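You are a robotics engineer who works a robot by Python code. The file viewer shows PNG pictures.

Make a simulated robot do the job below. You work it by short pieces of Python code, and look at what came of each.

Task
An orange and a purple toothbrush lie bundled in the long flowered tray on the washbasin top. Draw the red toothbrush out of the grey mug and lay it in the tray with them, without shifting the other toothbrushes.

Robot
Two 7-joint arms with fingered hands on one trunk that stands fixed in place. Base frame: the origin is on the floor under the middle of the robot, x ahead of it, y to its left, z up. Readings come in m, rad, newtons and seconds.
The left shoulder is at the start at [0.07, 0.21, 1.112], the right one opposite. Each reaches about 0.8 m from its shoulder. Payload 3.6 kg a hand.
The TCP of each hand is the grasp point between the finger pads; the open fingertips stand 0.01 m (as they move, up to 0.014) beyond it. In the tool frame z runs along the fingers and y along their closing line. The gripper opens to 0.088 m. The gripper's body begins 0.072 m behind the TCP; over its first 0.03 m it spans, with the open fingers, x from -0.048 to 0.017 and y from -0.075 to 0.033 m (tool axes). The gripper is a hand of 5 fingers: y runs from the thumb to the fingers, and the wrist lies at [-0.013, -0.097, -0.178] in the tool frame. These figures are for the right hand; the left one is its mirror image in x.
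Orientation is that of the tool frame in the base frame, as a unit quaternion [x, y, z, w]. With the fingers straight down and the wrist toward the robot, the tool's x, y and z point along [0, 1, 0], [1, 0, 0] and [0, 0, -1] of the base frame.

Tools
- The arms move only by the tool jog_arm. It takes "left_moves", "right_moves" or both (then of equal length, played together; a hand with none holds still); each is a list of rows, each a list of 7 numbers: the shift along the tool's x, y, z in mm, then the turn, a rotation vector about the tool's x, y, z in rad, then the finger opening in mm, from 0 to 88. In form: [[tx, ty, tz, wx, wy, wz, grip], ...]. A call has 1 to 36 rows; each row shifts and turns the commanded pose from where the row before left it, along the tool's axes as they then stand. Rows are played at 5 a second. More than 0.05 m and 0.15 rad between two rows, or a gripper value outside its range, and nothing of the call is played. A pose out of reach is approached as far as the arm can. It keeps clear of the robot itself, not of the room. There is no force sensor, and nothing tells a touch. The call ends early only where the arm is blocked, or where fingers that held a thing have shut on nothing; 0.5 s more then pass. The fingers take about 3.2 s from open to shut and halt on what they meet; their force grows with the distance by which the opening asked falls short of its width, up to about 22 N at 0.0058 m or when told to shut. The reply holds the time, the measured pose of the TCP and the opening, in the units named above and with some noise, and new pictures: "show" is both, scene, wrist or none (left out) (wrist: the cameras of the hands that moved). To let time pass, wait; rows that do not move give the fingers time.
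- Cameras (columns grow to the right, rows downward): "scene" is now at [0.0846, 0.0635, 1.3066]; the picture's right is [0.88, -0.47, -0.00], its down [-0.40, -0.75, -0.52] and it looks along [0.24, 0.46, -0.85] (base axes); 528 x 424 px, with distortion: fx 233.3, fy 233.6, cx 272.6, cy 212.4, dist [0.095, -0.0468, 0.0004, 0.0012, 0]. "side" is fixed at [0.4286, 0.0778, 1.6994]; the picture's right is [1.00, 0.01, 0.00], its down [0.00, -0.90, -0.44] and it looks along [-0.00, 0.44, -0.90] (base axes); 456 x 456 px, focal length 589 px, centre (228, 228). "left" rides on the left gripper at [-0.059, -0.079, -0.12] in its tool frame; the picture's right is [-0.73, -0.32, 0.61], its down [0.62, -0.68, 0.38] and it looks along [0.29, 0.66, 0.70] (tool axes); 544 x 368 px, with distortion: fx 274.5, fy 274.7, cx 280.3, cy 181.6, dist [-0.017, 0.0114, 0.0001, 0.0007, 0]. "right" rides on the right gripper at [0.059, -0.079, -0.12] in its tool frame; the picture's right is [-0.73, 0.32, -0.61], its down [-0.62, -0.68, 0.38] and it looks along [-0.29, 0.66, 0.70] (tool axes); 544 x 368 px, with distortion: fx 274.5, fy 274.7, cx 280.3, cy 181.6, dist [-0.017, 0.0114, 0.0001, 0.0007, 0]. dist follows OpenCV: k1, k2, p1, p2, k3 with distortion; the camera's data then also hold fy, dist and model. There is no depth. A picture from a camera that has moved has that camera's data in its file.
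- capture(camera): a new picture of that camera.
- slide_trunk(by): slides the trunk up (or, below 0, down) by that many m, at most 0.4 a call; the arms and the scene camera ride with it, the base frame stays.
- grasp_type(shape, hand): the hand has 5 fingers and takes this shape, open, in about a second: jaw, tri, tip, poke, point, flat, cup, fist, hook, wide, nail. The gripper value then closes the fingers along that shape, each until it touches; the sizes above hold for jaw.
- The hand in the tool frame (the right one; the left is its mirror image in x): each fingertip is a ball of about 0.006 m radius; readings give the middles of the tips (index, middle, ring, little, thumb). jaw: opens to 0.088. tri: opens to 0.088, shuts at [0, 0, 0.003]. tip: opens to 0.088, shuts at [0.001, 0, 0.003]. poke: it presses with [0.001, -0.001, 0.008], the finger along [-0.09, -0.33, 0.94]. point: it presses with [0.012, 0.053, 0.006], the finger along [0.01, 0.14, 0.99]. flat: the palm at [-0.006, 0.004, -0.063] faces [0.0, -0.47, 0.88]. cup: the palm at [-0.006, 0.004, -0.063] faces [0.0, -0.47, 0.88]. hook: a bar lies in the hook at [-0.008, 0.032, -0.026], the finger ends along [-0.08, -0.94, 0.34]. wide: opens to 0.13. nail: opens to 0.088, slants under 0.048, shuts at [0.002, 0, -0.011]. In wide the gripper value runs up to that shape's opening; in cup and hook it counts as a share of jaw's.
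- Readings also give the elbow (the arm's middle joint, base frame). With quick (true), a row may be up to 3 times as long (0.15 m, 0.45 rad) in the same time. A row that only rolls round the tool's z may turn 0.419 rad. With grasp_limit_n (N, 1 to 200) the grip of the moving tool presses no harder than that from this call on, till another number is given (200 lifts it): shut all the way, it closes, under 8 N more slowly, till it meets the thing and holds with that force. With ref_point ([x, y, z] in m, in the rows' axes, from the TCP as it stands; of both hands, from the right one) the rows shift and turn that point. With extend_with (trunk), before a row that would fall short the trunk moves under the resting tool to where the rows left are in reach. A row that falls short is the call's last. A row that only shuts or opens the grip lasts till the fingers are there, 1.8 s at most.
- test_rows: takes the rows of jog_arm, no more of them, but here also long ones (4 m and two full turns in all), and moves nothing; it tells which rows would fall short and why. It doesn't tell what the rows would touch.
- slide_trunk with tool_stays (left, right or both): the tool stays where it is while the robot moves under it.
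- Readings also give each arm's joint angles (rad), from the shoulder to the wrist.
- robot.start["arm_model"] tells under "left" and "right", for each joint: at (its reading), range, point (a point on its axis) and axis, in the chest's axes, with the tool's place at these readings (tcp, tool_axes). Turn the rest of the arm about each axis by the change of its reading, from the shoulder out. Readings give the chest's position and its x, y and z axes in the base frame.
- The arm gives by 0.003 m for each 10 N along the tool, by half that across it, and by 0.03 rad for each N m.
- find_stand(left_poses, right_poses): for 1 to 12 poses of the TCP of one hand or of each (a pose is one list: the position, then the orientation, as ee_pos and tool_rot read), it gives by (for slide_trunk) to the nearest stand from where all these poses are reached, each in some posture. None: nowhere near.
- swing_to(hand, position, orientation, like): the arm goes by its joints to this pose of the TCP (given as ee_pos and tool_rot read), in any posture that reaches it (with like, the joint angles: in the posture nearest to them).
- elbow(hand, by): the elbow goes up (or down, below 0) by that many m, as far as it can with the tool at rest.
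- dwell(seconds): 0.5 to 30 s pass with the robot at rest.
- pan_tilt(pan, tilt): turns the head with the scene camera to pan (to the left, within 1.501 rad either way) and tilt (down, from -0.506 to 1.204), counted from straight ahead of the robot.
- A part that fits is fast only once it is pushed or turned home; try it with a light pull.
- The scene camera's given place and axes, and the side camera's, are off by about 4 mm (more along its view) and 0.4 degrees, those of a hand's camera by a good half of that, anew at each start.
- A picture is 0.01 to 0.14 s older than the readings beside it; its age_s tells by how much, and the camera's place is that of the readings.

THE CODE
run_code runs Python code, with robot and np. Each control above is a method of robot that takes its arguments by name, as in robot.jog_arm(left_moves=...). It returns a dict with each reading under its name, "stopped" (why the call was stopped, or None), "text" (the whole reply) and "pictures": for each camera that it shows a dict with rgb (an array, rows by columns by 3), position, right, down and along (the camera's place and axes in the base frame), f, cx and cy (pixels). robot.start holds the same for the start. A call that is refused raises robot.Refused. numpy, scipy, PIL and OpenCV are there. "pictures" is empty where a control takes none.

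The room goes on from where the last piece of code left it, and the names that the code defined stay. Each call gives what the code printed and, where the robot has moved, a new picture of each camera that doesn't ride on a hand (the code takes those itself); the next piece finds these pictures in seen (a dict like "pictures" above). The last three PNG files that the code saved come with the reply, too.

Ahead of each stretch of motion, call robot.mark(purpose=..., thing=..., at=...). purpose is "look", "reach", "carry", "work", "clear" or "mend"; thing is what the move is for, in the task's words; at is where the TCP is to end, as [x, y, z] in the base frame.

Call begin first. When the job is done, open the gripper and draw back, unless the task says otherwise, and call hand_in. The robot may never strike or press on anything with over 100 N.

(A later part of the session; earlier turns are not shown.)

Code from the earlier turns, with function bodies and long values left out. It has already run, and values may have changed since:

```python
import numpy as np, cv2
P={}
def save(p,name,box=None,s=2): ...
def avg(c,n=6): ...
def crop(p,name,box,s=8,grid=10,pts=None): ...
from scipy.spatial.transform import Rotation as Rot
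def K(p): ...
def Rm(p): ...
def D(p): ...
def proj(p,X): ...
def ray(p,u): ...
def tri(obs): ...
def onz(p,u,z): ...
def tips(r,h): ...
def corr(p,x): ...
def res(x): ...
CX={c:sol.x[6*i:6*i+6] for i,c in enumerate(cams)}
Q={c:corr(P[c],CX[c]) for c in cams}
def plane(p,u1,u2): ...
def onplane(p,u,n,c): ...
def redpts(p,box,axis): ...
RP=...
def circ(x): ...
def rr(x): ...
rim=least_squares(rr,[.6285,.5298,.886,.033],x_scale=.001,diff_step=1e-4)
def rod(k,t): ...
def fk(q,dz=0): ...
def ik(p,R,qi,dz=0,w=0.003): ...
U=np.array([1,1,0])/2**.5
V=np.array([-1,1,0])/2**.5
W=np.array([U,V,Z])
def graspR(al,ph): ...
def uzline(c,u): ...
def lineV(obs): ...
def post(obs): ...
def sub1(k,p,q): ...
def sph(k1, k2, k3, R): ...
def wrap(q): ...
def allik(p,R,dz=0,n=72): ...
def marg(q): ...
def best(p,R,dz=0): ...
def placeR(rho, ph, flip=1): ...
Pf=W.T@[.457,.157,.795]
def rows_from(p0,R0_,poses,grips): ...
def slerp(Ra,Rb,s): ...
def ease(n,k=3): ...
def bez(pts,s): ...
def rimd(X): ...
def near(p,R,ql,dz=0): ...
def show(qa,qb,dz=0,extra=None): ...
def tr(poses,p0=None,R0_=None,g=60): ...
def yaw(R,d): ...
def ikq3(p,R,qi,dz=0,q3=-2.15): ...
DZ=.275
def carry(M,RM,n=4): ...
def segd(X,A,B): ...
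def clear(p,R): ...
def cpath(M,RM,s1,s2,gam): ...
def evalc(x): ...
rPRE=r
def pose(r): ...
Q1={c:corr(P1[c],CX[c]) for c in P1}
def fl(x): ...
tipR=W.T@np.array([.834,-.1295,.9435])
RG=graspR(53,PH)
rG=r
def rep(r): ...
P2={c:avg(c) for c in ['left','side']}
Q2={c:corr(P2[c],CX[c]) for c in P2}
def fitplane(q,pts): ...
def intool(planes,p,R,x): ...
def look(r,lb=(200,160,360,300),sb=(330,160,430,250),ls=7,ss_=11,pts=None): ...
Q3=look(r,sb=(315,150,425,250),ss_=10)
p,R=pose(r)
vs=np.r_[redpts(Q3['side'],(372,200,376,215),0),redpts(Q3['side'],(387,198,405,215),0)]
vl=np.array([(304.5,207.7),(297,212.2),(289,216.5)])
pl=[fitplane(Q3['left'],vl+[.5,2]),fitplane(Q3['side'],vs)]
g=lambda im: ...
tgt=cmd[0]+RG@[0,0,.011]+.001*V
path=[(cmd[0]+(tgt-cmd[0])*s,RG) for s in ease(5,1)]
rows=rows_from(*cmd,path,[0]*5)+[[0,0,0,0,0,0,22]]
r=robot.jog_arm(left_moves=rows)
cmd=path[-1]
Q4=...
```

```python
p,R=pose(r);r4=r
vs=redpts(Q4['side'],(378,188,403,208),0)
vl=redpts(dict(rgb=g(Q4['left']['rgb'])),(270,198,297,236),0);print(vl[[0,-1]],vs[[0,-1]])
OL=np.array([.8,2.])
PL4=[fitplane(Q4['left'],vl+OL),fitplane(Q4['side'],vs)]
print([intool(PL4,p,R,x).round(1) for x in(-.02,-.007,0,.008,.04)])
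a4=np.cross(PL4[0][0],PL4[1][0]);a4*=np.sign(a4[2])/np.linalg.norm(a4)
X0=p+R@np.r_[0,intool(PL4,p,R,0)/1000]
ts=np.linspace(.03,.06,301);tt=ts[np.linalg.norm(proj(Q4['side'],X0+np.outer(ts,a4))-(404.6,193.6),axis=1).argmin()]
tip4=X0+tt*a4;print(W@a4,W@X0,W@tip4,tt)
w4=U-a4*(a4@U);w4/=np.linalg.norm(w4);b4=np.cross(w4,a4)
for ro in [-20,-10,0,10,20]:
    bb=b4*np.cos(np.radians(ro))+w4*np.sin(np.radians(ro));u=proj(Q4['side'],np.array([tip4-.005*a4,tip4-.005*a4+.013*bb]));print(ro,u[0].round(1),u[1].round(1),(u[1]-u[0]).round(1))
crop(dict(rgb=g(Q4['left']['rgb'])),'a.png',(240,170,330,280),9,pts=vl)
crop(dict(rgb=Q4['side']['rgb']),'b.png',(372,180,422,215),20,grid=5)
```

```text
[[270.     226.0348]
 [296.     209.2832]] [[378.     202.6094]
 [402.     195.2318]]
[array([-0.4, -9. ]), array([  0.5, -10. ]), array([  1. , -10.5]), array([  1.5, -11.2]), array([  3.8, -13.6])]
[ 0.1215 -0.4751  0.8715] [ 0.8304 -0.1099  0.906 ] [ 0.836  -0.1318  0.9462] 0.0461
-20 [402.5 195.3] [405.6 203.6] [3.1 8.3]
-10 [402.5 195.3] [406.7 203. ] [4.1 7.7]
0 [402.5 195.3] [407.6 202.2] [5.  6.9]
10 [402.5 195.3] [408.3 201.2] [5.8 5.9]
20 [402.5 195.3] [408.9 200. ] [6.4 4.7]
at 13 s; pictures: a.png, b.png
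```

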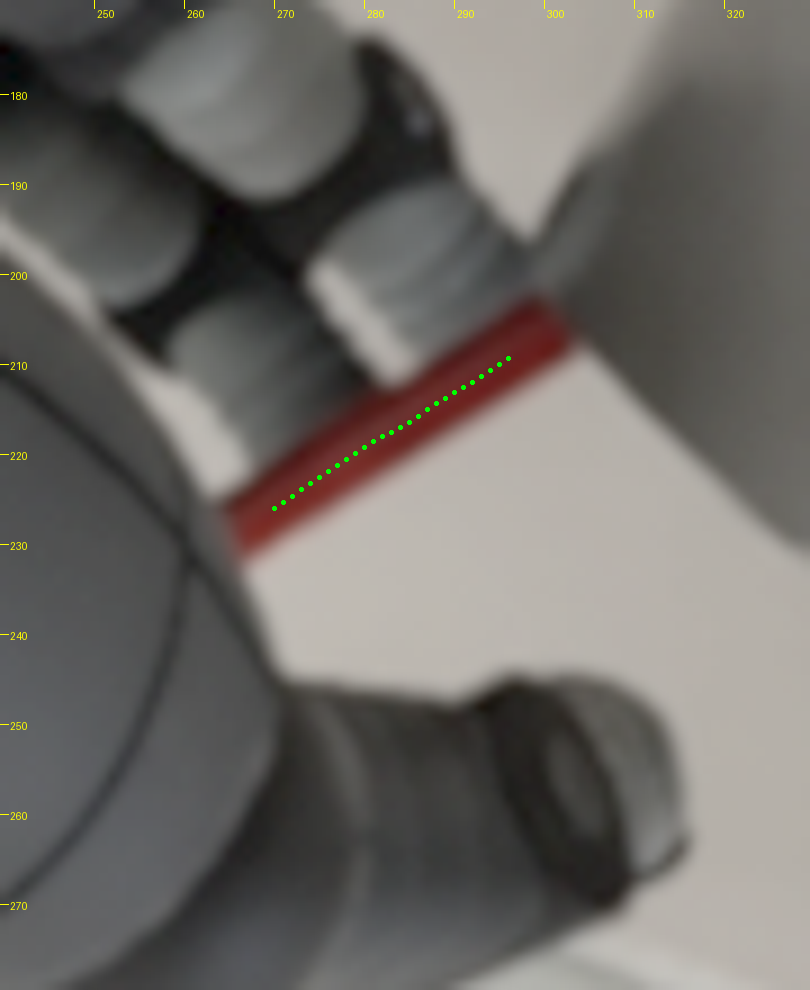

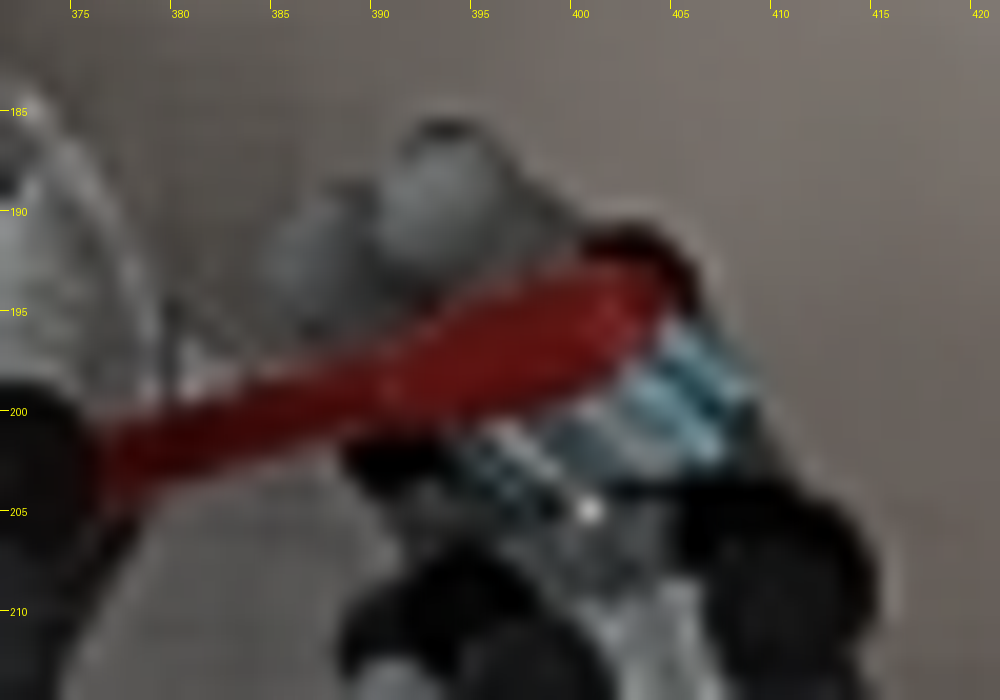

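```python
a=W.T@np.array([.105,-.475,.873]);a/=np.linalg.norm(a);tipR=X0+.0455*a
wv=U-a*(a@U);wv/=np.linalg.norm(wv);b=np.cross(wv,a)
rim0=rim.x.copy();rim.x[:3]+=W.T@[-.001,-.003,0]
RG1=RG;RG=graspR(13,0);N0=tipR-.043*a;G=N0-.0025*RG[:,2]+.0015*U;print(W@G,W@RG)
loc0=cmd[1].T@(N0-cmd[0]);loc1=RG.T@(N0-G)
path=[]
for s in ease(8,2):
    Rr=slerp(cmd[1],RG,s);path.append((N0-Rr@(loc0+(loc1-loc0)*min(1,s*1.6)),Rr))
for p_,R_ in path: print((W@p_).round(3),[round(rimd(p_-.0015*U+R_@t_),3) for t_ in ([-.007,.016,.003],[-.007,.008,.003],[-.009,.026,-.008],[-.011,.035,-.025],[0,-.016,.003])],(W@(p_+R_@[-.059,-.079,-.12])).round(3))
UP=G+W.T@[.012,-.034,.13]
RF=placeR(10,0);AB=Pf+[0,0,.035]
qup=ikq3(UP,RG,[1.65,.7,-2.1,1.3,.39,-1.0,0],q3=-2.4)[0]
qab=ikq3(AB,RF,[.87,.74,-2.36,1.42,1.01,-1.24,-2.58],DZ,q3=-2.4)[0];print(qup,qab)
for rho in [0,10,20]:
  for ph in [0,4,8]: print(rho,ph,[ikq3(Pf,placeR(rho,ph),qab,DZ,q3=q3)[0].round(2) for q3 in (-2.25,-2.45)])
print(tr(path+[(UP,RG)],*cmd))
```

```text
[ 0.8297 -0.1117  0.9081] [[ 0.1051  0.2237  0.969 ]
 [-0.4753 -0.8446  0.2465]
 [ 0.8735 -0.4864  0.0176]]
[ 0.838 -0.102  0.909] [np.float64(0.017), np.float64(0.015), np.float64(0.022), np.float64(0.035), np.float64(0.032)] [ 0.695 -0.126  0.852]
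[ 0.837 -0.105  0.908] [np.float64(0.017), np.float64(0.015), np.float64(0.024), np.float64(0.036), np.float64(0.032)] [ 0.691 -0.118  0.856]
[ 0.835 -0.108  0.908] [np.float64(0.018), np.float64(0.016), np.float64(0.025), np.float64(0.037), np.float64(0.031)] [ 0.686 -0.105  0.863]
[ 0.832 -0.11   0.908] [np.float64(0.019), np.float64(0.016), np.float64(0.026), np.float64(0.038), np.float64(0.031)] [ 0.683 -0.092  0.871]
[ 0.83  -0.112  0.908] [np.float64(0.019), np.float64(0.016), np.float64(0.027), np.float64(0.039), np.float64(0.031)] [ 0.681 -0.078  0.878]
[ 0.83  -0.112  0.908] [np.float64(0.019), np.float64(0.016), np.float64(0.026), np.float64(0.038), np.float64(0.031)] [ 0.684 -0.062  0.886]
[ 0.83  -0.112  0.908] [np.float64(0.019), np.float64(0.016), np.float64(0.025), np.float64(0.037), np.float64(0.031)] [ 0.688 -0.052  0.89 ]
[ 0.83  -0.112  0.908] [np.float64(0.019), np.float64(0.016), np.float64(0.025), np.float64(0.036), np.float64(0.031)] [ 0.69  -0.047  0.893]
[ 2.0468  0.8855 -2.4     1.3958  0.4114 -0.7295 -0.19  ] [ 1.0509  0.8661 -2.4     1.5374  1.232  -1.2094 -2.9027]
0 0 [array([ 0.9 ,  0.94, -2.25,  1.48,  1.09, -1.05, -2.93]), array([ 1.01,  0.87, -2.45,  1.48,  1.17, -0.95, -2.88])]
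0 4 [array([ 0.89,  0.93, -2.25,  1.51,  1.01, -1.07, -2.82]), array([ 1.  ,  0.86, -2.45,  1.51,  1.08, -0.98, -2.76])]
0 8 [array([ 0.87,  0.92, -2.25,  1.53,  0.93, -1.1 , -2.71]), array([ 0.98,  0.85, -2.45,  1.53,  1.  , -1.01, -2.64])]
10 0 [array([ 0.88,  0.82, -2.25,  1.37,  1.2 , -1.21, -2.97]), array([ 0.98,  0.75, -2.45,  1.37,  1.31, -1.11, -2.93])]
10 4 [array([ 0.87,  0.82, -2.25,  1.4 ,  1.13, -1.22, -2.87]), array([ 0.97,  0.74, -2.45,  1.4 ,  1.24, -1.12, -2.82])]
10 8 [array([ 0.86,  0.81, -2.25,  1.42,  1.06, -1.25, -2.77]), array([ 0.96,  0.73, -2.45,  1.42,  1.16, -1.15, -2.72])]
20 0 [array([ 0.84,  0.69, -2.25,  1.21,  1.3 , -1.36, -3.02]), array([ 0.93,  0.62, -2.45,  1.21,  1.44, -1.26, -3.  ])]
20 4 [array([ 0.83,  0.69, -2.25,  1.24,  1.24, -1.37, -2.93]), array([ 0.92,  0.62, -2.45,  1.24,  1.37, -1.27, -2.9 ])]
20 8 [array([ 0.82,  0.69, -2.25,  1.26,  1.17, -1.39, -2.84]), array([ 0.91,  0.62, -2.45,  1.26,  1.31, -1.29, -2.8 ])]
every row is in reach
at 13 s; pictures: scene, side
```

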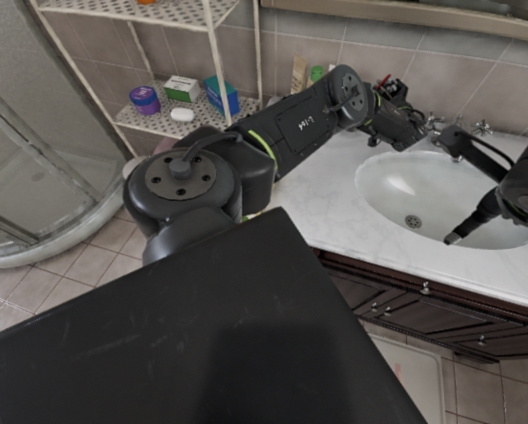

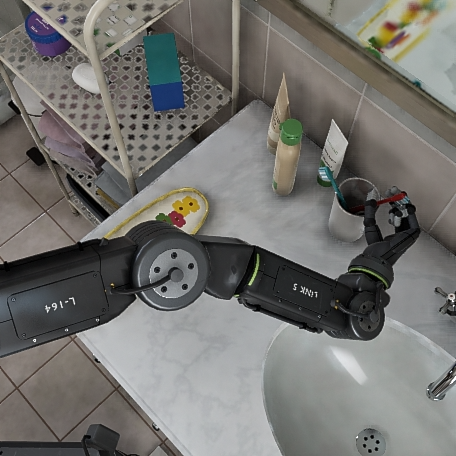

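```python
RG=graspR(13,2);G=N0-.0025*RG[:,2]+.0015*U
robot.mark(purpose='mend',thing='red toothbrush',at=[float(x) for x in G])
loc1=RG.T@(N0-G);path=[];ss=ease(8,2)
for s in ss:
    Rr=slerp(cmd[1],RG,s);path.append((N0-Rr@(loc0+(loc1-loc0)*min(1,s*1.6)),Rr))
r=robot.jog_arm(left_moves=rows_from(*cmd,path,[22]*6+[18,13]));cmd=path[-1];rep(r);r5=r
Q5=look(r,lb=(240,170,350,280),ls=9,sb=(350,165,430,235),ss_=13,pts=np.r_[tips(r,'left')[[0,1,4]],[N0,N0-.012*a]])
p,R=pose(r)
vl5=redpts(dict(rgb=g(Q5['left']['rgb'])),(276,200,312,250),0);print(vl5[[0,-1]])
pl5=fitplane(Q5['left'],vl5+OL)
for pl in [PL4,[PL4[0],pl5],PL4+[pl5]]: print([intool(pl,p,R,x).round(1) for x in(-.007,0,.008)])
```

```text
None pos [ 0.8277 -0.1109  0.909 ] err [-0.0021  0.0008  0.0008] [0.0031 0.0006 0.    ] open 0.0168 q [1.63, 1.004, -2.14, 1.417, 0.061, -0.792, 0.0] 
tips [[-0.0067, 0.0139, 0.0019], [0.0063, 0.0115, 0.0021], [0.0205, -0.0057, -0.047], [0.0312, -0.0074, -0.0532], [-0.0002, -0.011, 0.0012]] [0.0035, 0.0024, 1.1147]
[[276.     237.5636]
 [311.     215.1667]]
[array([1.2, 3. ]), array([1.2, 2.9]), array([1.2, 2.7])]
[array([1. , 4.9]), array([1.1, 4.2]), array([1.2, 3.4])]
[array([1. , 3.7]), array([1.1, 3.4]), array([1.2, 3. ])]
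at 15 s; pictures: scene, side, a.png, b.png
```

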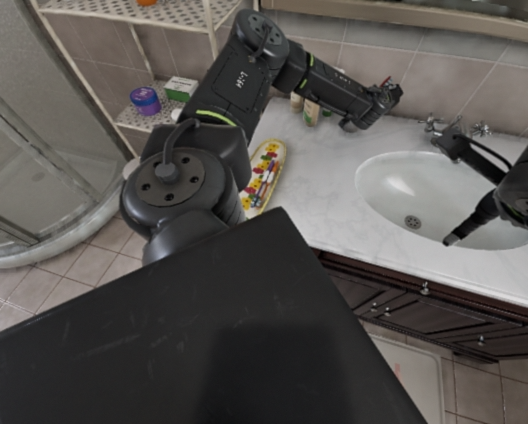

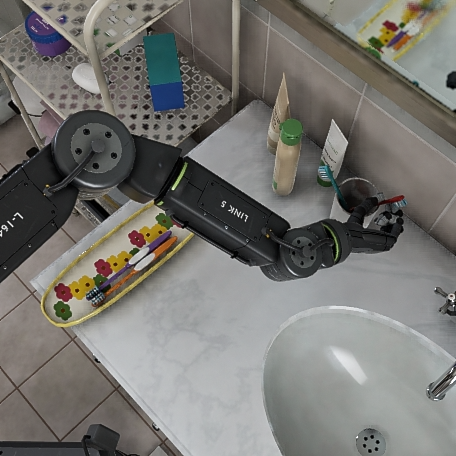

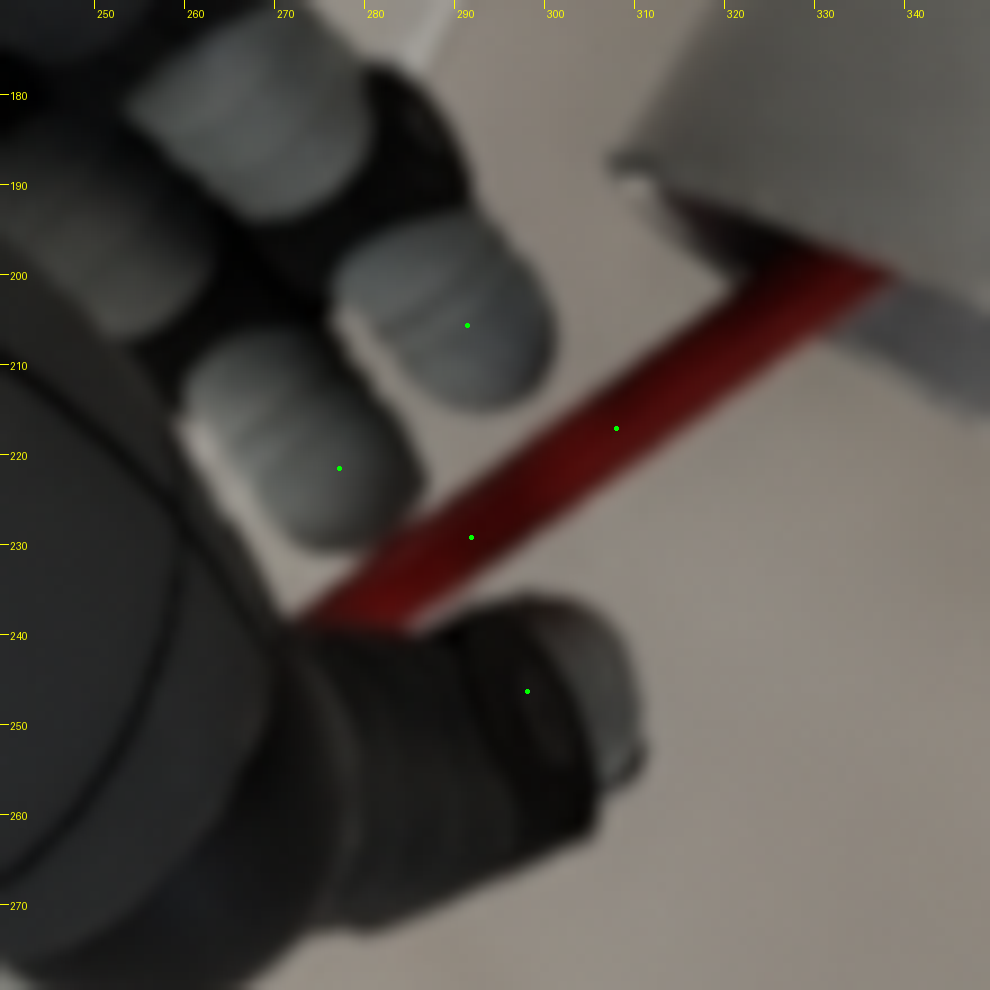

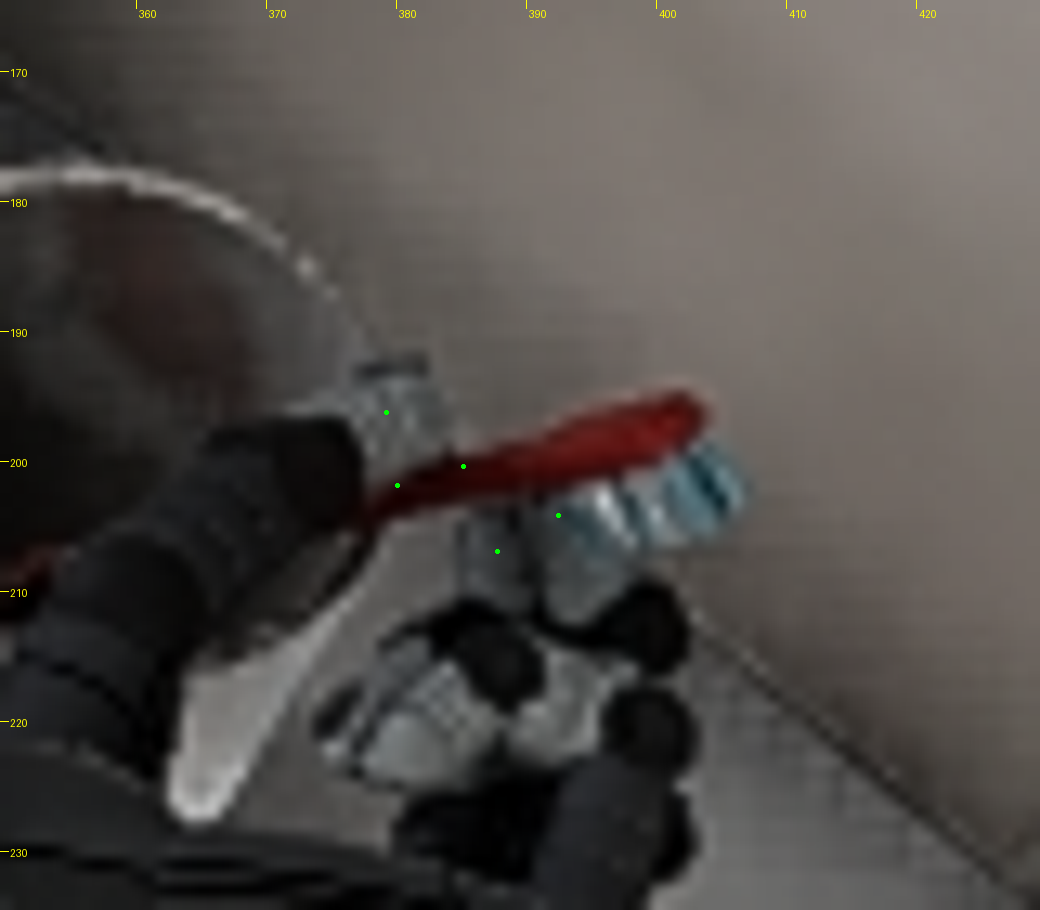

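```python
vs5=redpts(Q5['side'],(380,188,402,208),0)
print(np.c_[vs5,np.interp(vs5[:,0],vs[:,0],vs[:,1]),np.interp(vs5[:,0],RP['side'][:,0],RP['side'][:,1])].round(1))
vl5=redpts(dict(rgb=g(Q5['left']['rgb'])),(288,195,320,250),0)
ps5=fitplane(Q5['side'],vs5)
for ol in [(0,0),OL]:
    pl5=fitplane(Q5['left'],vl5+ol);print(R.T@pl5[0],R.T@ps5[0],[intool([pl5,ps5],p,R,x).round(1) for x in(-.007,0,.008)], 'left: n.X=',pl5[0]@(pl5[1]-p)*1000,'side',ps5[0]@(ps5[1]-p)*1000)
for u in [(402.3,194.8),(404.6,193.6),(403.6,195.8)]: print(u,[(R.T@(onz(Q5['side'],u,z)-p)*1000).round(1) for z in (.943,.946)])
ims=[q['rgb'][160:225,315:415] for q in (P['side'],Q4['side'],Q5['side'])]
save(np.vstack(ims),'a.png',None,7)
save(g(Q5['left']['rgb']),'b.png',None,2)
```

```text
[[382.  202.4 201.4 200.7]
 [383.  202.  201.1 200.5]
 [384.  201.7 200.7 200.2]
 [385.  201.2 200.3 199.9]
 [386.  201.1 200.  199.6]
 [387.  200.8 199.8 199.4]
 [388.  200.5 199.5 199.2]
 [389.  200.3 199.3 199. ]
 [390.  200.1 199.  198.9]
 [391.  199.9 198.8 198.6]
 [392.  199.5 198.5 198.3]
 [393.  199.2 198.2 198. ]
 [394.  198.9 197.8 197.8]
 [395.  198.6 197.5 197.5]
 [396.  198.4 197.3 197.3]
 [397.  198.2 197.  197.1]
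 [398.  198.  196.7 196.9]
 [399.  197.8 196.4 196.6]
 [400.  197.5 196.1 196.2]
 [401.  197.2 195.7 196.2]]
[-0.0381  0.8414 -0.539 ] [-0.0314  0.7766 -0.6292] [array([-4.9, -6.5]), array([-4.4, -6.3]), array([-3.9, -6. ])] left: n.X= -0.3516095561006484 side 0.5005882796779986
[-0.0359  0.8453 -0.5331] [-0.0314  0.7766 -0.6292] [array([-10.7, -13.7]), array([-10.4, -13.6]), array([-10. , -13.5])] left: n.X= -1.519084112191993 side 0.5005882796779986
(402.3, 194.8) [array([39.1,  0.1,  2. ]), array([41.7, -1.4, -0. ])]
(404.6, 193.6) [array([40.2,  2. ,  5.5]), array([42.7,  0.5,  3.5])]
(403.6, 195.8) [array([40.2,  2.1,  1.4]), array([42.8,  0.6, -0.6])]
at 15 s; pictures: a.png, b.png
```

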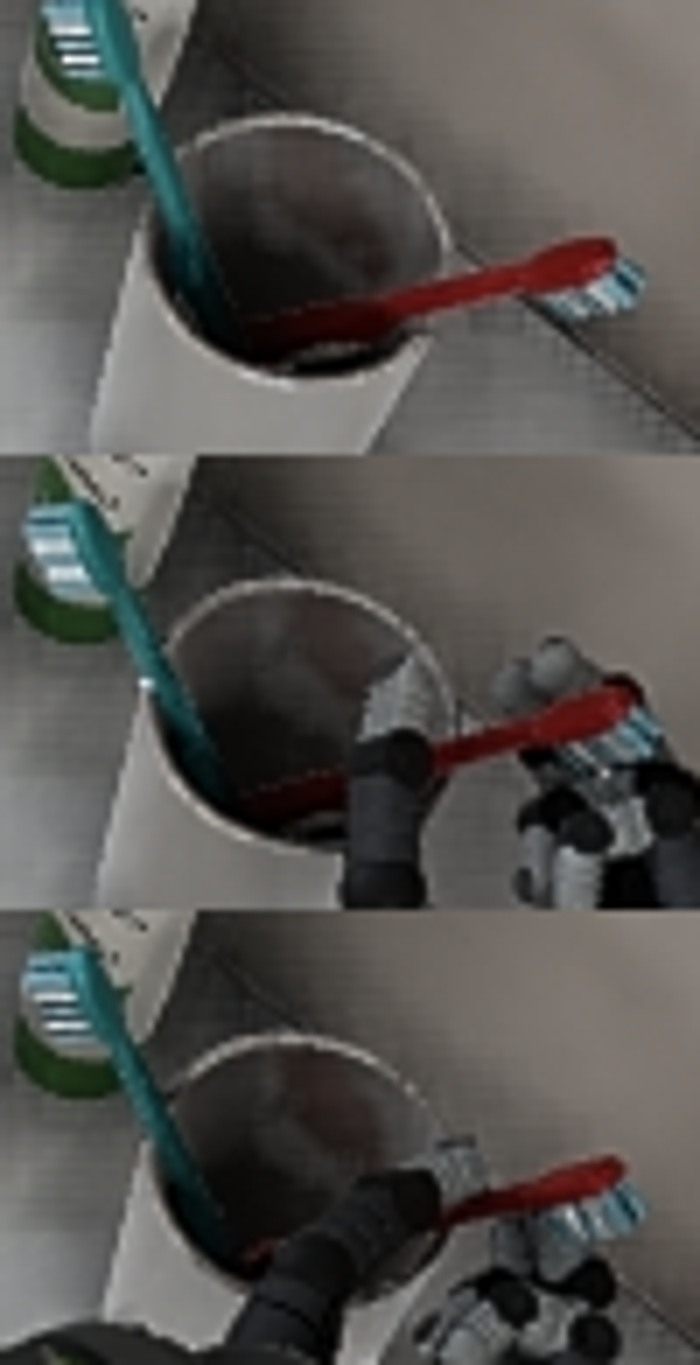

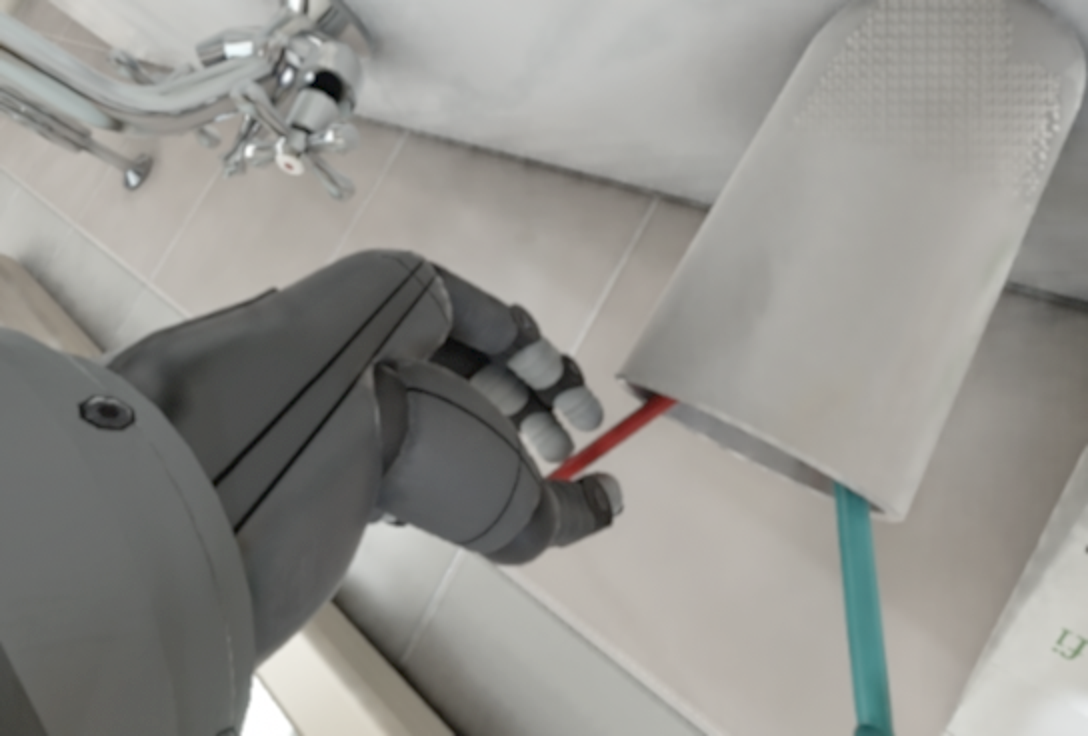

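```python
qs_=avg('side');v6=redpts(qs_,(380,188,402,208),0);dv=np.mean(np.interp(vs5[:,0],v6[:,0],v6[:,1])-vs5[:,1]);print('drift px',dv)
assert abs(dv)<.3
path=[(cmd[0]+RG@[0,.0004,-.0013],RG)]
r=robot.jog_arm(left_moves=rows_from(*cmd,path,[13])+[[0,0,0,0,0,0,0]],grasp_limit_n=5);cmd=path[-1];rep(r);r6=r
Q6=look(r,lb=(240,170,350,280),ls=9,sb=(315,155,425,235),ss_=10)
```

```text
drift px -0.004024096186957138
None pos [ 0.8258 -0.1124  0.9084] err [-0.0027  0.0001  0.0004] [0.0031 0.0006 0.    ] open 0.0 q [1.632, 1.005, -2.14, 1.424, 0.061, -0.798, -0.002] 
tips [[-0.0072, 0.0052, 0.0036], [0.0078, 0.0025, 0.0032], [0.0211, -0.0059, -0.0509], [0.0298, -0.0072, -0.0558], [-0.0006, -0.0027, 0.0018]] [0.0035, 0.0024, 1.1147]
at 17 s; pictures: scene, side, a.png, b.png
```

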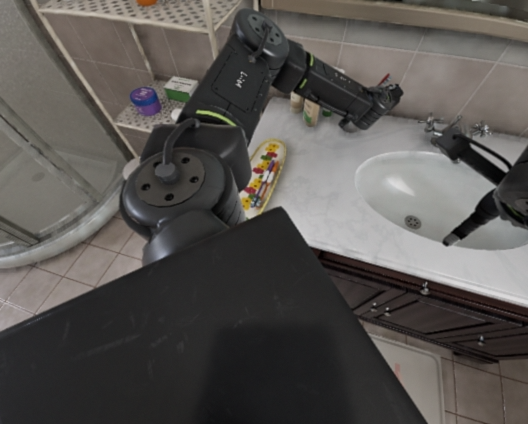

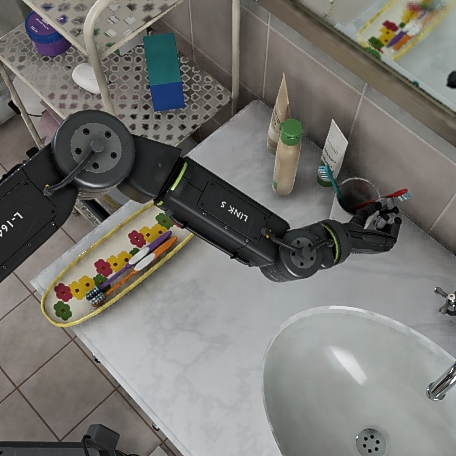

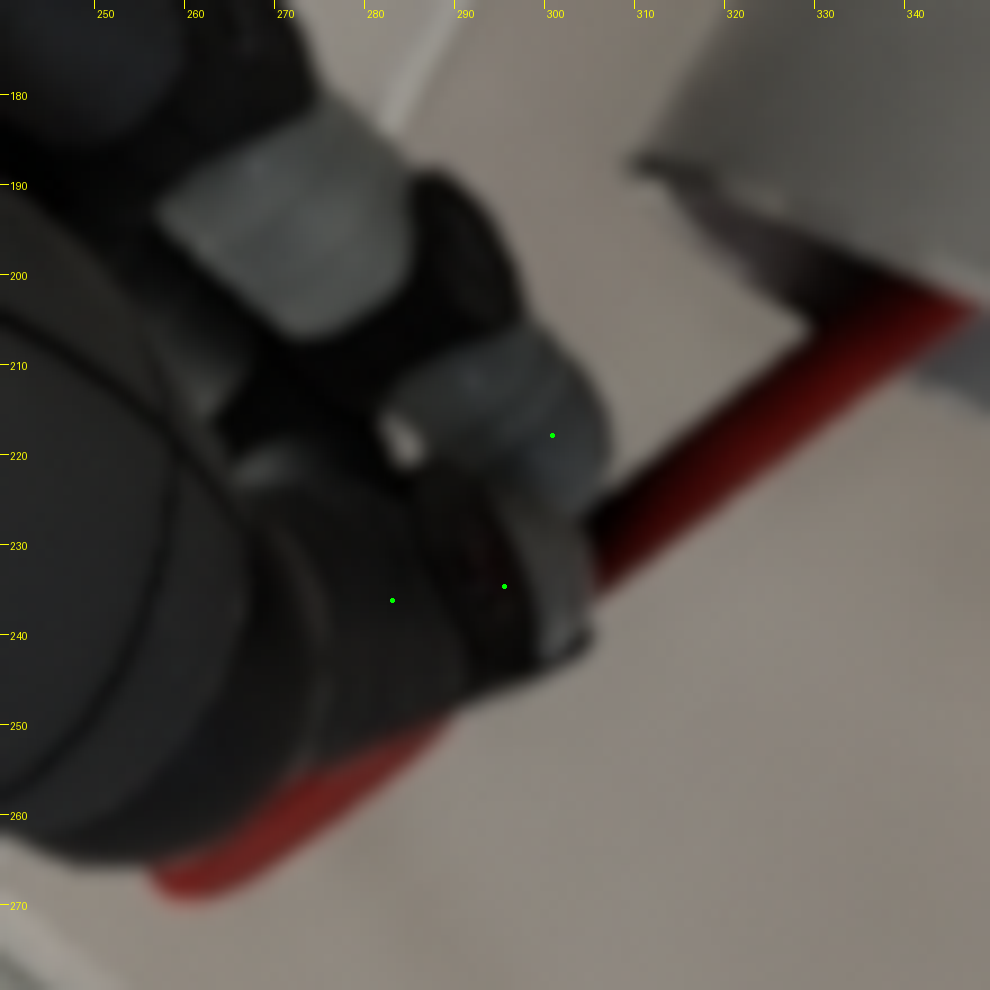

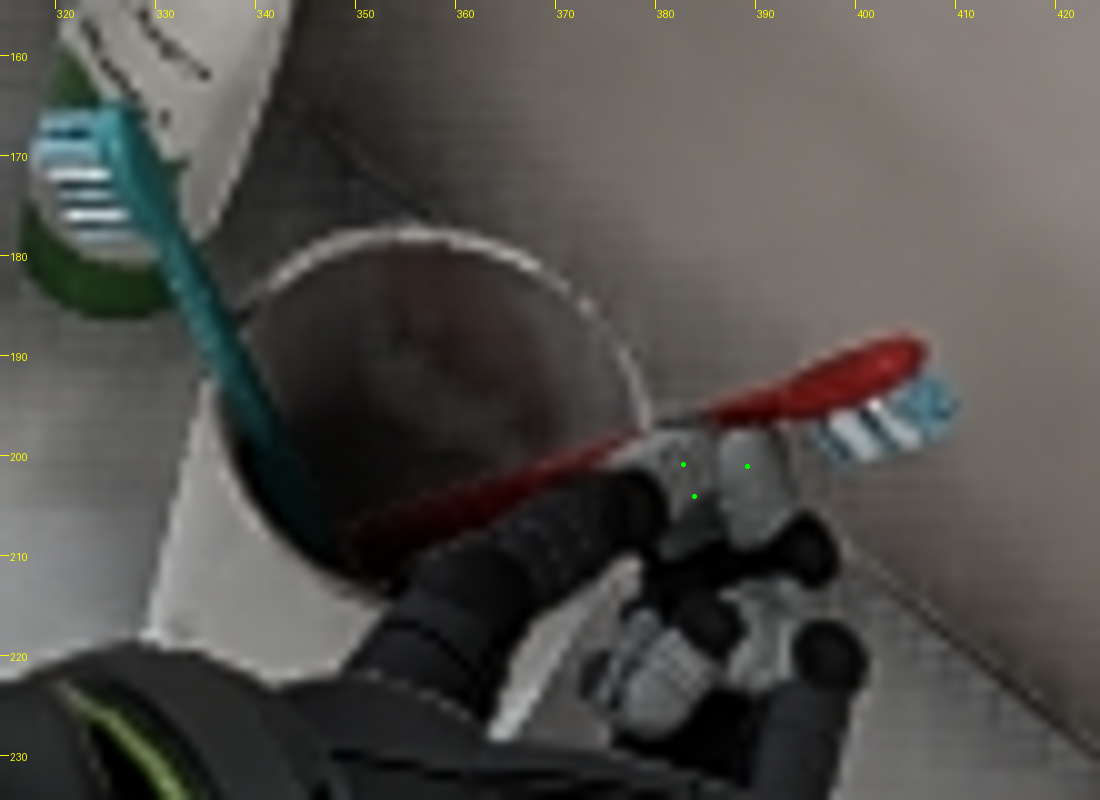

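```python
def campose_to_tool(q):
    # tool pose from the (averaged) hand camera's data
    Rc=np.array([q['right'],q['down'],q['along']]).T;Rt=Rot.from_matrix(Rc@RCT.T).as_matrix();return q['position']-Rt@PCT,Rt
raw=avg('left',10)
print(raw['position'],[robot.capture(camera='left')['pictures']['left']['position'] for i in range(3)])
p,R=pose(r6);print(R.T@(raw['position']-p),[pose(rr_)[1].T@(corr(q,-CX['left'])['position']-pose(rr_)[0]) for rr_,q in [(r5,Q5),(r4,Q4),(rG,Q2),(rPRE,Q1)]])
sc=corr(avg('scene'),CX['scene'])
vl6=redpts(dict(rgb=g(Q6['left']['rgb'])),(308,195,330,250),0);vs6=redpts(Q6['side'],(388,183,405,200),0)
for ol in [np.zeros(2),OL]:
    T,e=tri([(Q6['left'],np.array([257.3,268.2])+ol),(Q6['side'],(407,189.3))]);print('tip',R.T@(T-p)*1000,W@T,e)
    pl6=fitplane(Q6['left'],vl6+ol);ps6=fitplane(Q6['side'],vs6)
    print(R.T@pl6[0],pl6[0]@(pl6[1]-p)*1000,R.T@ps6[0],ps6[0]@(ps6[1]-p)*1000)
crop(dict(rgb=g(Q6['left']['rgb'])),'a.png',(240,180,350,280),10,pts=vl6)
crop(dict(rgb=g(Q6['side']['rgb'])),'b.png',(360,180,420,230),18,grid=5)
crop(dict(rgb=g(sc['rgb'])),'c.png',(360,60,410,110),18,grid=5,pts=proj(sc,np.r_[[T],tips(r6,'left')[[0,1,4]]]))
```

```text
[0.5202 0.4486 0.8971] [array([0.5202, 0.4486, 0.8971]), array([0.5202, 0.4486, 0.8971]), array([0.5202, 0.4486, 0.8971])]
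Traceback (most recent call last):
  File "code35", line 7, in <module>
    p,R=pose(r6);print(R.T@(raw['position']-p),[pose(rr_)[1].T@(corr(q,-CX['left'])['position']-pose(rr_)[0]) for rr_,q in [(r5,Q5),(r4,Q4),(rG,Q2),(rPRE,Q1)]])
                                                                ~~~~^^^^^^^^^^^^^^^
  File "code6", line 10, in corr
    q=dict(p); R=Rm(p); q['position']=p['position']+R.T@x[:3]
                 ~~^^^
  File "code4", line 6, in Rm
    def Rm(p): return np.array([p['right'],p['down'],p['along']])
                                ~^^^^^^^^^
KeyError: 'right'
at 17 s; pictures: none, as the robot has not moved
```

```python
print([pose(rr_)[1].T@(corr(q['left'],-CX['left'])['position']-pose(rr_)[0]) for rr_,q in [(r6,Q6),(r5,Q5),(r4,Q4),(rG,Q2),(rPRE,Q1)]])
sc=corr(avg('scene'),CX['scene'])
vl6=redpts(dict(rgb=g(Q6['left']['rgb'])),(308,195,330,250),0);vs6=redpts(Q6['side'],(388,183,405,200),0)
for ol in [np.zeros(2),OL]:
    T,e=tri([(Q6['left'],np.array([257.3,268.2])+ol),(Q6['side'],(407,189.3))]);print('tip',R.T@(T-p)*1000,W@T,e)
    pl6=fitplane(Q6['left'],vl6+ol);ps6=fitplane(Q6['side'],vs6)
    print(R.T@pl6[0],pl6[0]@(pl6[1]-p)*1000,R.T@ps6[0],ps6[0]@(ps6[1]-p)*1000)
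crop(dict(rgb=g(Q6['left']['rgb'])),'a.png',(240,180,350,280),10,pts=vl6)
crop(dict(rgb=g(Q6['side']['rgb'])),'b.png',(360,180,420,230),18,grid=5)
crop(dict(rgb=g(sc['rgb'])),'c.png',(360,60,410,110),18,grid=5,pts=proj(sc,np.r_[[T],tips(r6,'left')[[0,1,4]]]))
```

```text
[array([-0.0584, -0.078 , -0.1194]), array([-0.059 , -0.0784, -0.1192]), array([-0.059 , -0.0786, -0.1196]), array([-0.0594, -0.0769, -0.1205]), array([-0.059 , -0.0777, -0.1207])]
tip [40.4498  2.0537 15.6329] [ 0.847  -0.129   0.9425] [array([1.1, 1.4]), array([0.3, 0.7])]
[-0.0138 -0.851   0.5249] 5.42050789839093 [-0.0092  0.7986 -0.6018] -8.362224223209497
tip [40.6942  1.3466 15.7738] [ 0.847  -0.1284  0.943 ] [array([0.5, 0.6]), array([0.1, 0.3])]
[-0.0159 -0.8546  0.519 ] 6.5572911814721255 [-0.0092  0.7986 -0.6018] -8.362224223209497
at 17 s; pictures: a.png, b.png, c.png
```

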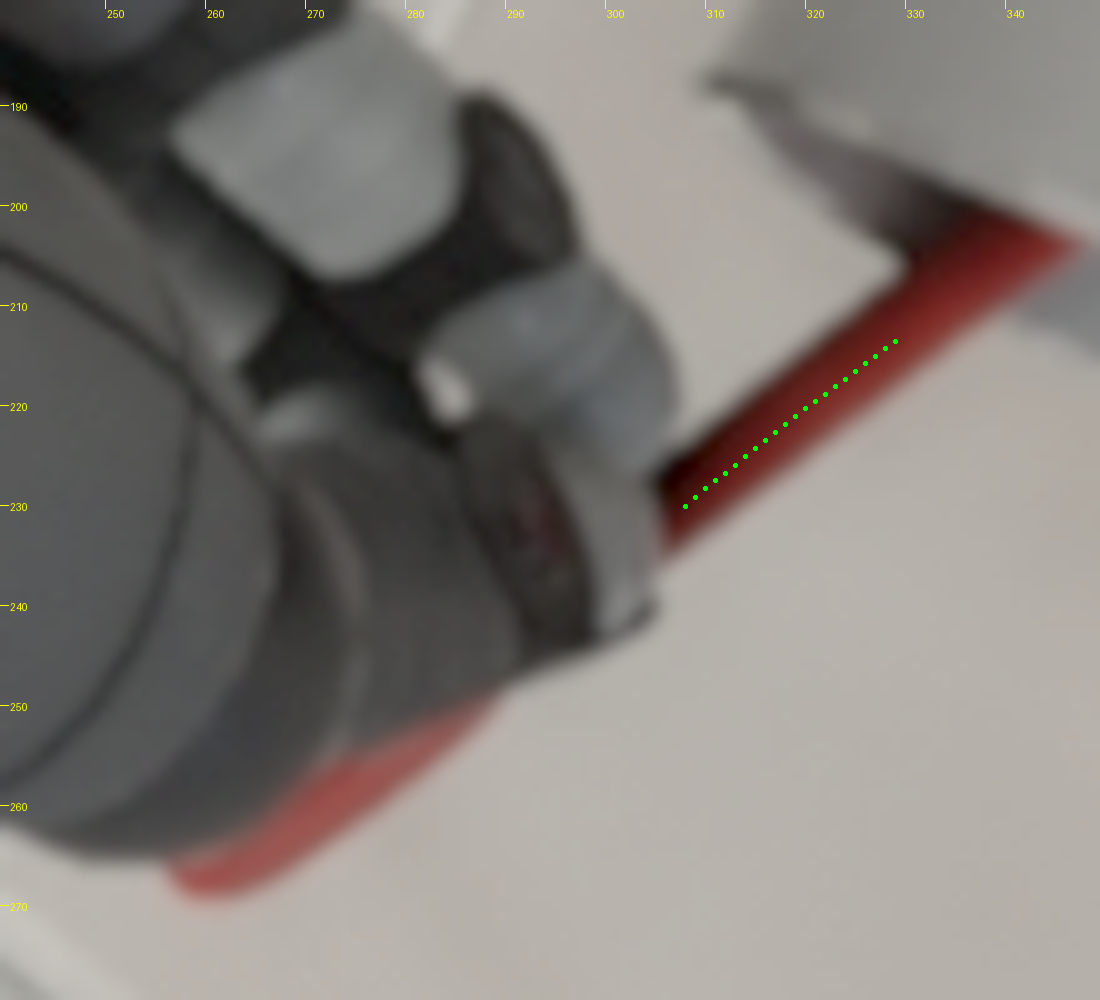

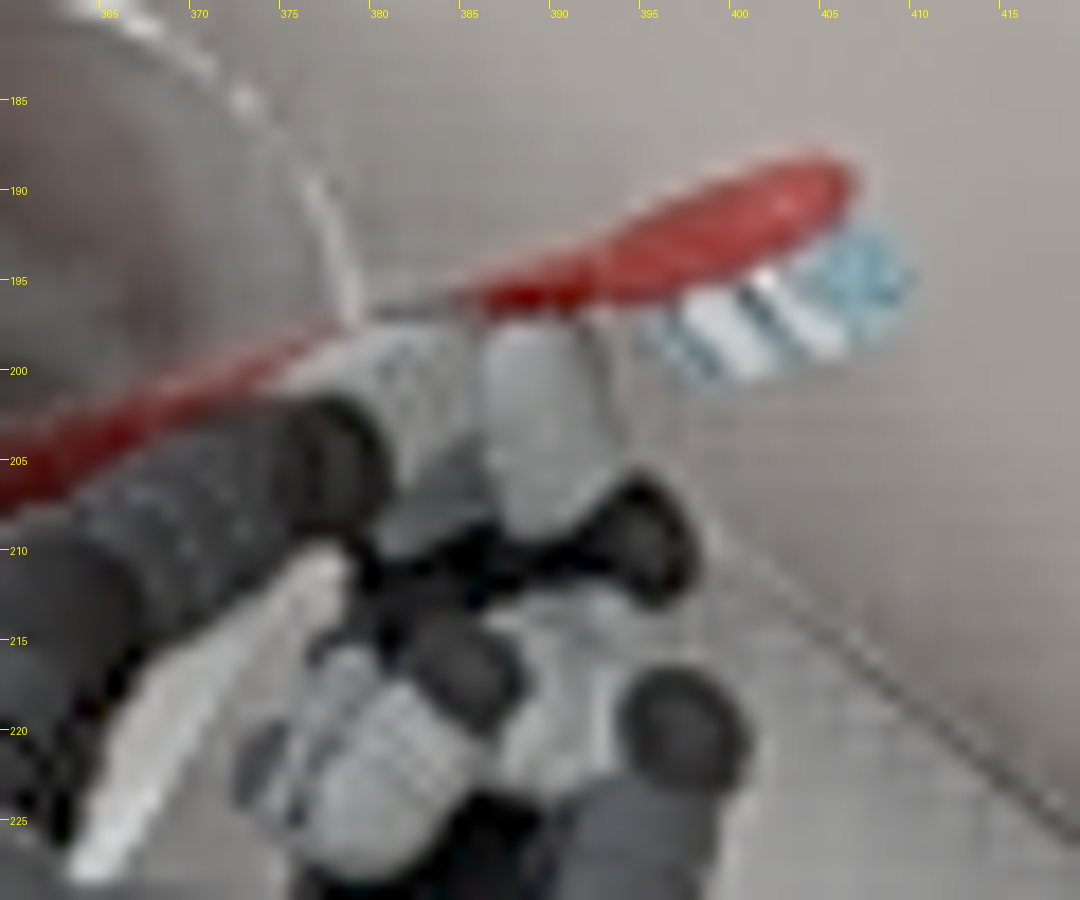

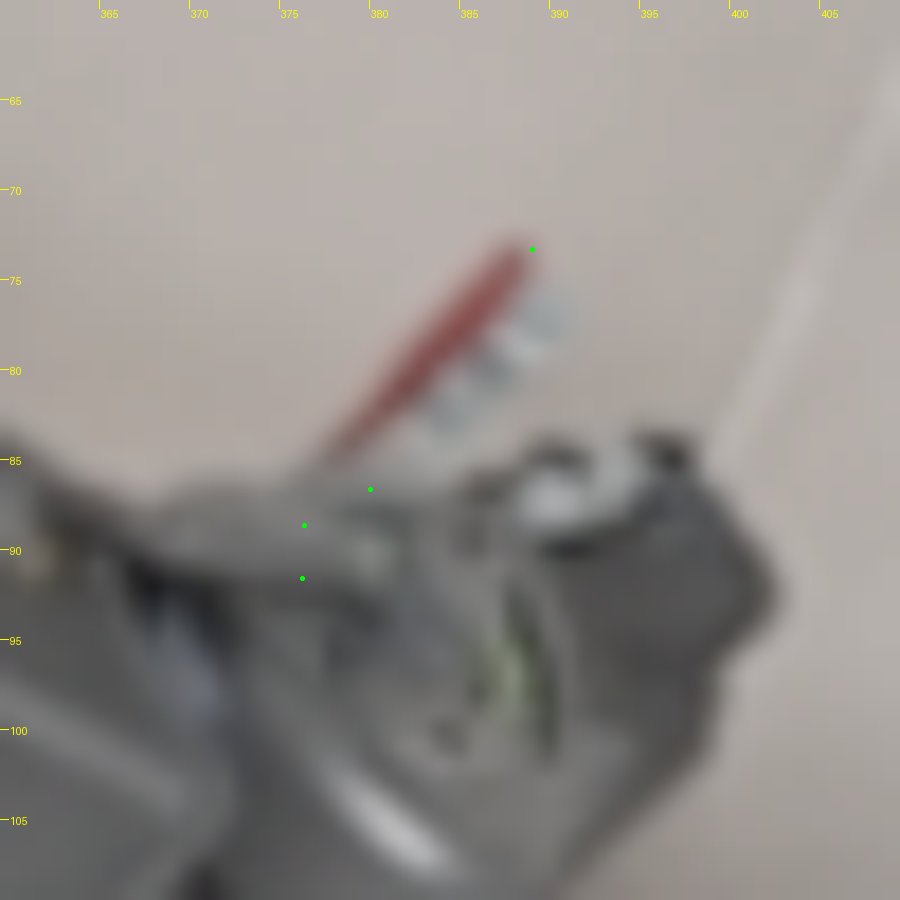

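```python
p,R=pose(r6)
tipR=p+R@np.array([.0407,.0013,.0158]);a=R@np.array([40.7,.5,2.3]);a/=np.linalg.norm(a)
wv=U-a*(a@U);wv/=np.linalg.norm(wv);b=np.cross(wv,a);print(W@a,W@(tipR-.18*a))
for ro in [-10,0,10,20]:
    bb=b*np.cos(np.radians(ro))+wv*np.sin(np.radians(ro));u=proj(Q6['side'],np.array([tipR-.005*a,tipR-.005*a+.011*bb]));print(ro,u[1].round(1),(u[1]-u[0]).round(1),np.degrees(np.arctan2(bb@R[:,2],bb@R[:,1])))
PH=4
RG=graspR(13,PH);HC=tipR-.0137*a;G=HC+.0044*RG[:,1]-.0023*RG[:,2];print(W@G,W@RG)
END=RG.T@(tipR-.18*a-G);print(END)
Pf=W.T@[.435,.168,.797]
for DZ_ in [.2,.24,.275]:
  for rho in [0,10,20]:
    print(DZ_,rho,[ikq3(Pf,placeR(rho,PH+2),qab,DZ_,q3=q3)[0].round(2) for q3 in (-2.3,-2.5)])
```

```text
[ 0.1963 -0.4638  0.8639] [ 0.8117 -0.0449  0.7876]
-10 [408.2 196.9] [3.6 6.5] -23.030594446813026
0 [408.9 196.2] [4.3 5.8] -13.046854161750955
10 [409.5 195.4] [4.8 5. ] -3.0632710876214966
20 [409.9 194.4] [5.2 4. ] 6.922130370090821
[ 0.8432 -0.1265  0.9293] [[ 0.2624  0.2206  0.9394]
 [-0.4425 -0.8376  0.3203]
 [ 0.8575 -0.4998 -0.1222]]
[-0.1659 -0.0044  0.0139]
0.2 0 [array([ 1.04,  1.15, -2.3 ,  1.9 ,  0.87, -1.26, -2.7 ]), array([ 1.18,  1.08, -2.5 ,  1.9 ,  0.91, -1.18, -2.63])]
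0.2 10 [array([ 1.03,  1.02, -2.3 ,  1.81,  1.01, -1.4 , -2.7 ]), array([ 1.16,  0.94, -2.5 ,  1.81,  1.08, -1.3 , -2.64])]
0.2 20 [array([ 1.  ,  0.9 , -2.3 ,  1.69,  1.14, -1.52, -2.72]), array([ 1.13,  0.81, -2.5 ,  1.69,  1.24, -1.41, -2.67])]
0.24 0 [array([ 0.95,  1.04, -2.3 ,  1.74,  0.89, -1.16, -2.68]), array([ 1.08,  0.96, -2.5 ,  1.74,  0.95, -1.07, -2.6 ])]
0.24 10 [array([ 0.94,  0.92, -2.3 ,  1.65,  1.03, -1.3 , -2.71]), array([ 1.06,  0.83, -2.5 ,  1.65,  1.12, -1.2 , -2.65])]
0.24 20 [array([ 0.92,  0.79, -2.3 ,  1.51,  1.16, -1.44, -2.75]), array([ 1.02,  0.71, -2.5 ,  1.51,  1.28, -1.32, -2.71])]
0.275 0 [array([ 0.88,  0.93, -2.3 ,  1.59,  0.92, -1.08, -2.68]), array([ 0.99,  0.86, -2.5 ,  1.59,  0.99, -0.99, -2.6 ])]
0.275 10 [array([ 0.87,  0.82, -2.3 ,  1.48,  1.07, -1.22, -2.73]), array([ 0.97,  0.74, -2.5 ,  1.48,  1.17, -1.12, -2.68])]
0.275 20 [array([ 0.83,  0.7 , -2.3 ,  1.33,  1.2 , -1.36, -2.8 ]), array([ 0.93,  0.62, -2.5 ,  1.33,  1.33, -1.25, -2.76])]
at 17 s; pictures: none, as the robot has not moved
```

```python
Gc=G+.0023*U
robot.mark(purpose='mend',thing='red toothbrush',at=[float(x) for x in G])
dl=cmd[1].T@(Gc-cmd[0]);print(dl)
fx=[0.03,.1,.2,.35,.55,.75,.9,1,1];fy=[.05,.2,.45,.7,.9,1,1,1,1];fz=[-.03,-.05,-.05,0,.1,.35,.65,.88,1]
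path=[(cmd[0]+cmd[1]@(dl*[x,y,z]),slerp(cmd[1],RG,x)) for x,y,z in zip(fx,fy,fz)]
r=robot.jog_arm(left_moves=rows_from(*cmd,path,[26]*9),grasp_limit_n=10);cmd=path[-1];rep(r);r7=r
Q7=look(r,lb=(240,170,350,280),ls=9,sb=(315,155,425,235),ss_=10)
```

```text
[0.0275 0.0053 0.0123]
None pos [ 0.8422 -0.1263  0.9322] err [-0.0033  0.0002  0.0029] [-0.002  -0.0002 -0.0003] open 0.026 q [1.693, 0.941, -2.101, 1.309, 0.374, -0.752, -0.204] 
tips [[-0.0071, 0.0192, 0.0025], [0.007, 0.0188, 0.0032], [0.0214, -0.0059, -0.0467], [0.0314, -0.0071, -0.0514], [-0.0004, -0.0197, 0.0018]] [0.0035, 0.0021, 1.1118]
at 19 s; pictures: scene, side, a.png, b.png
```

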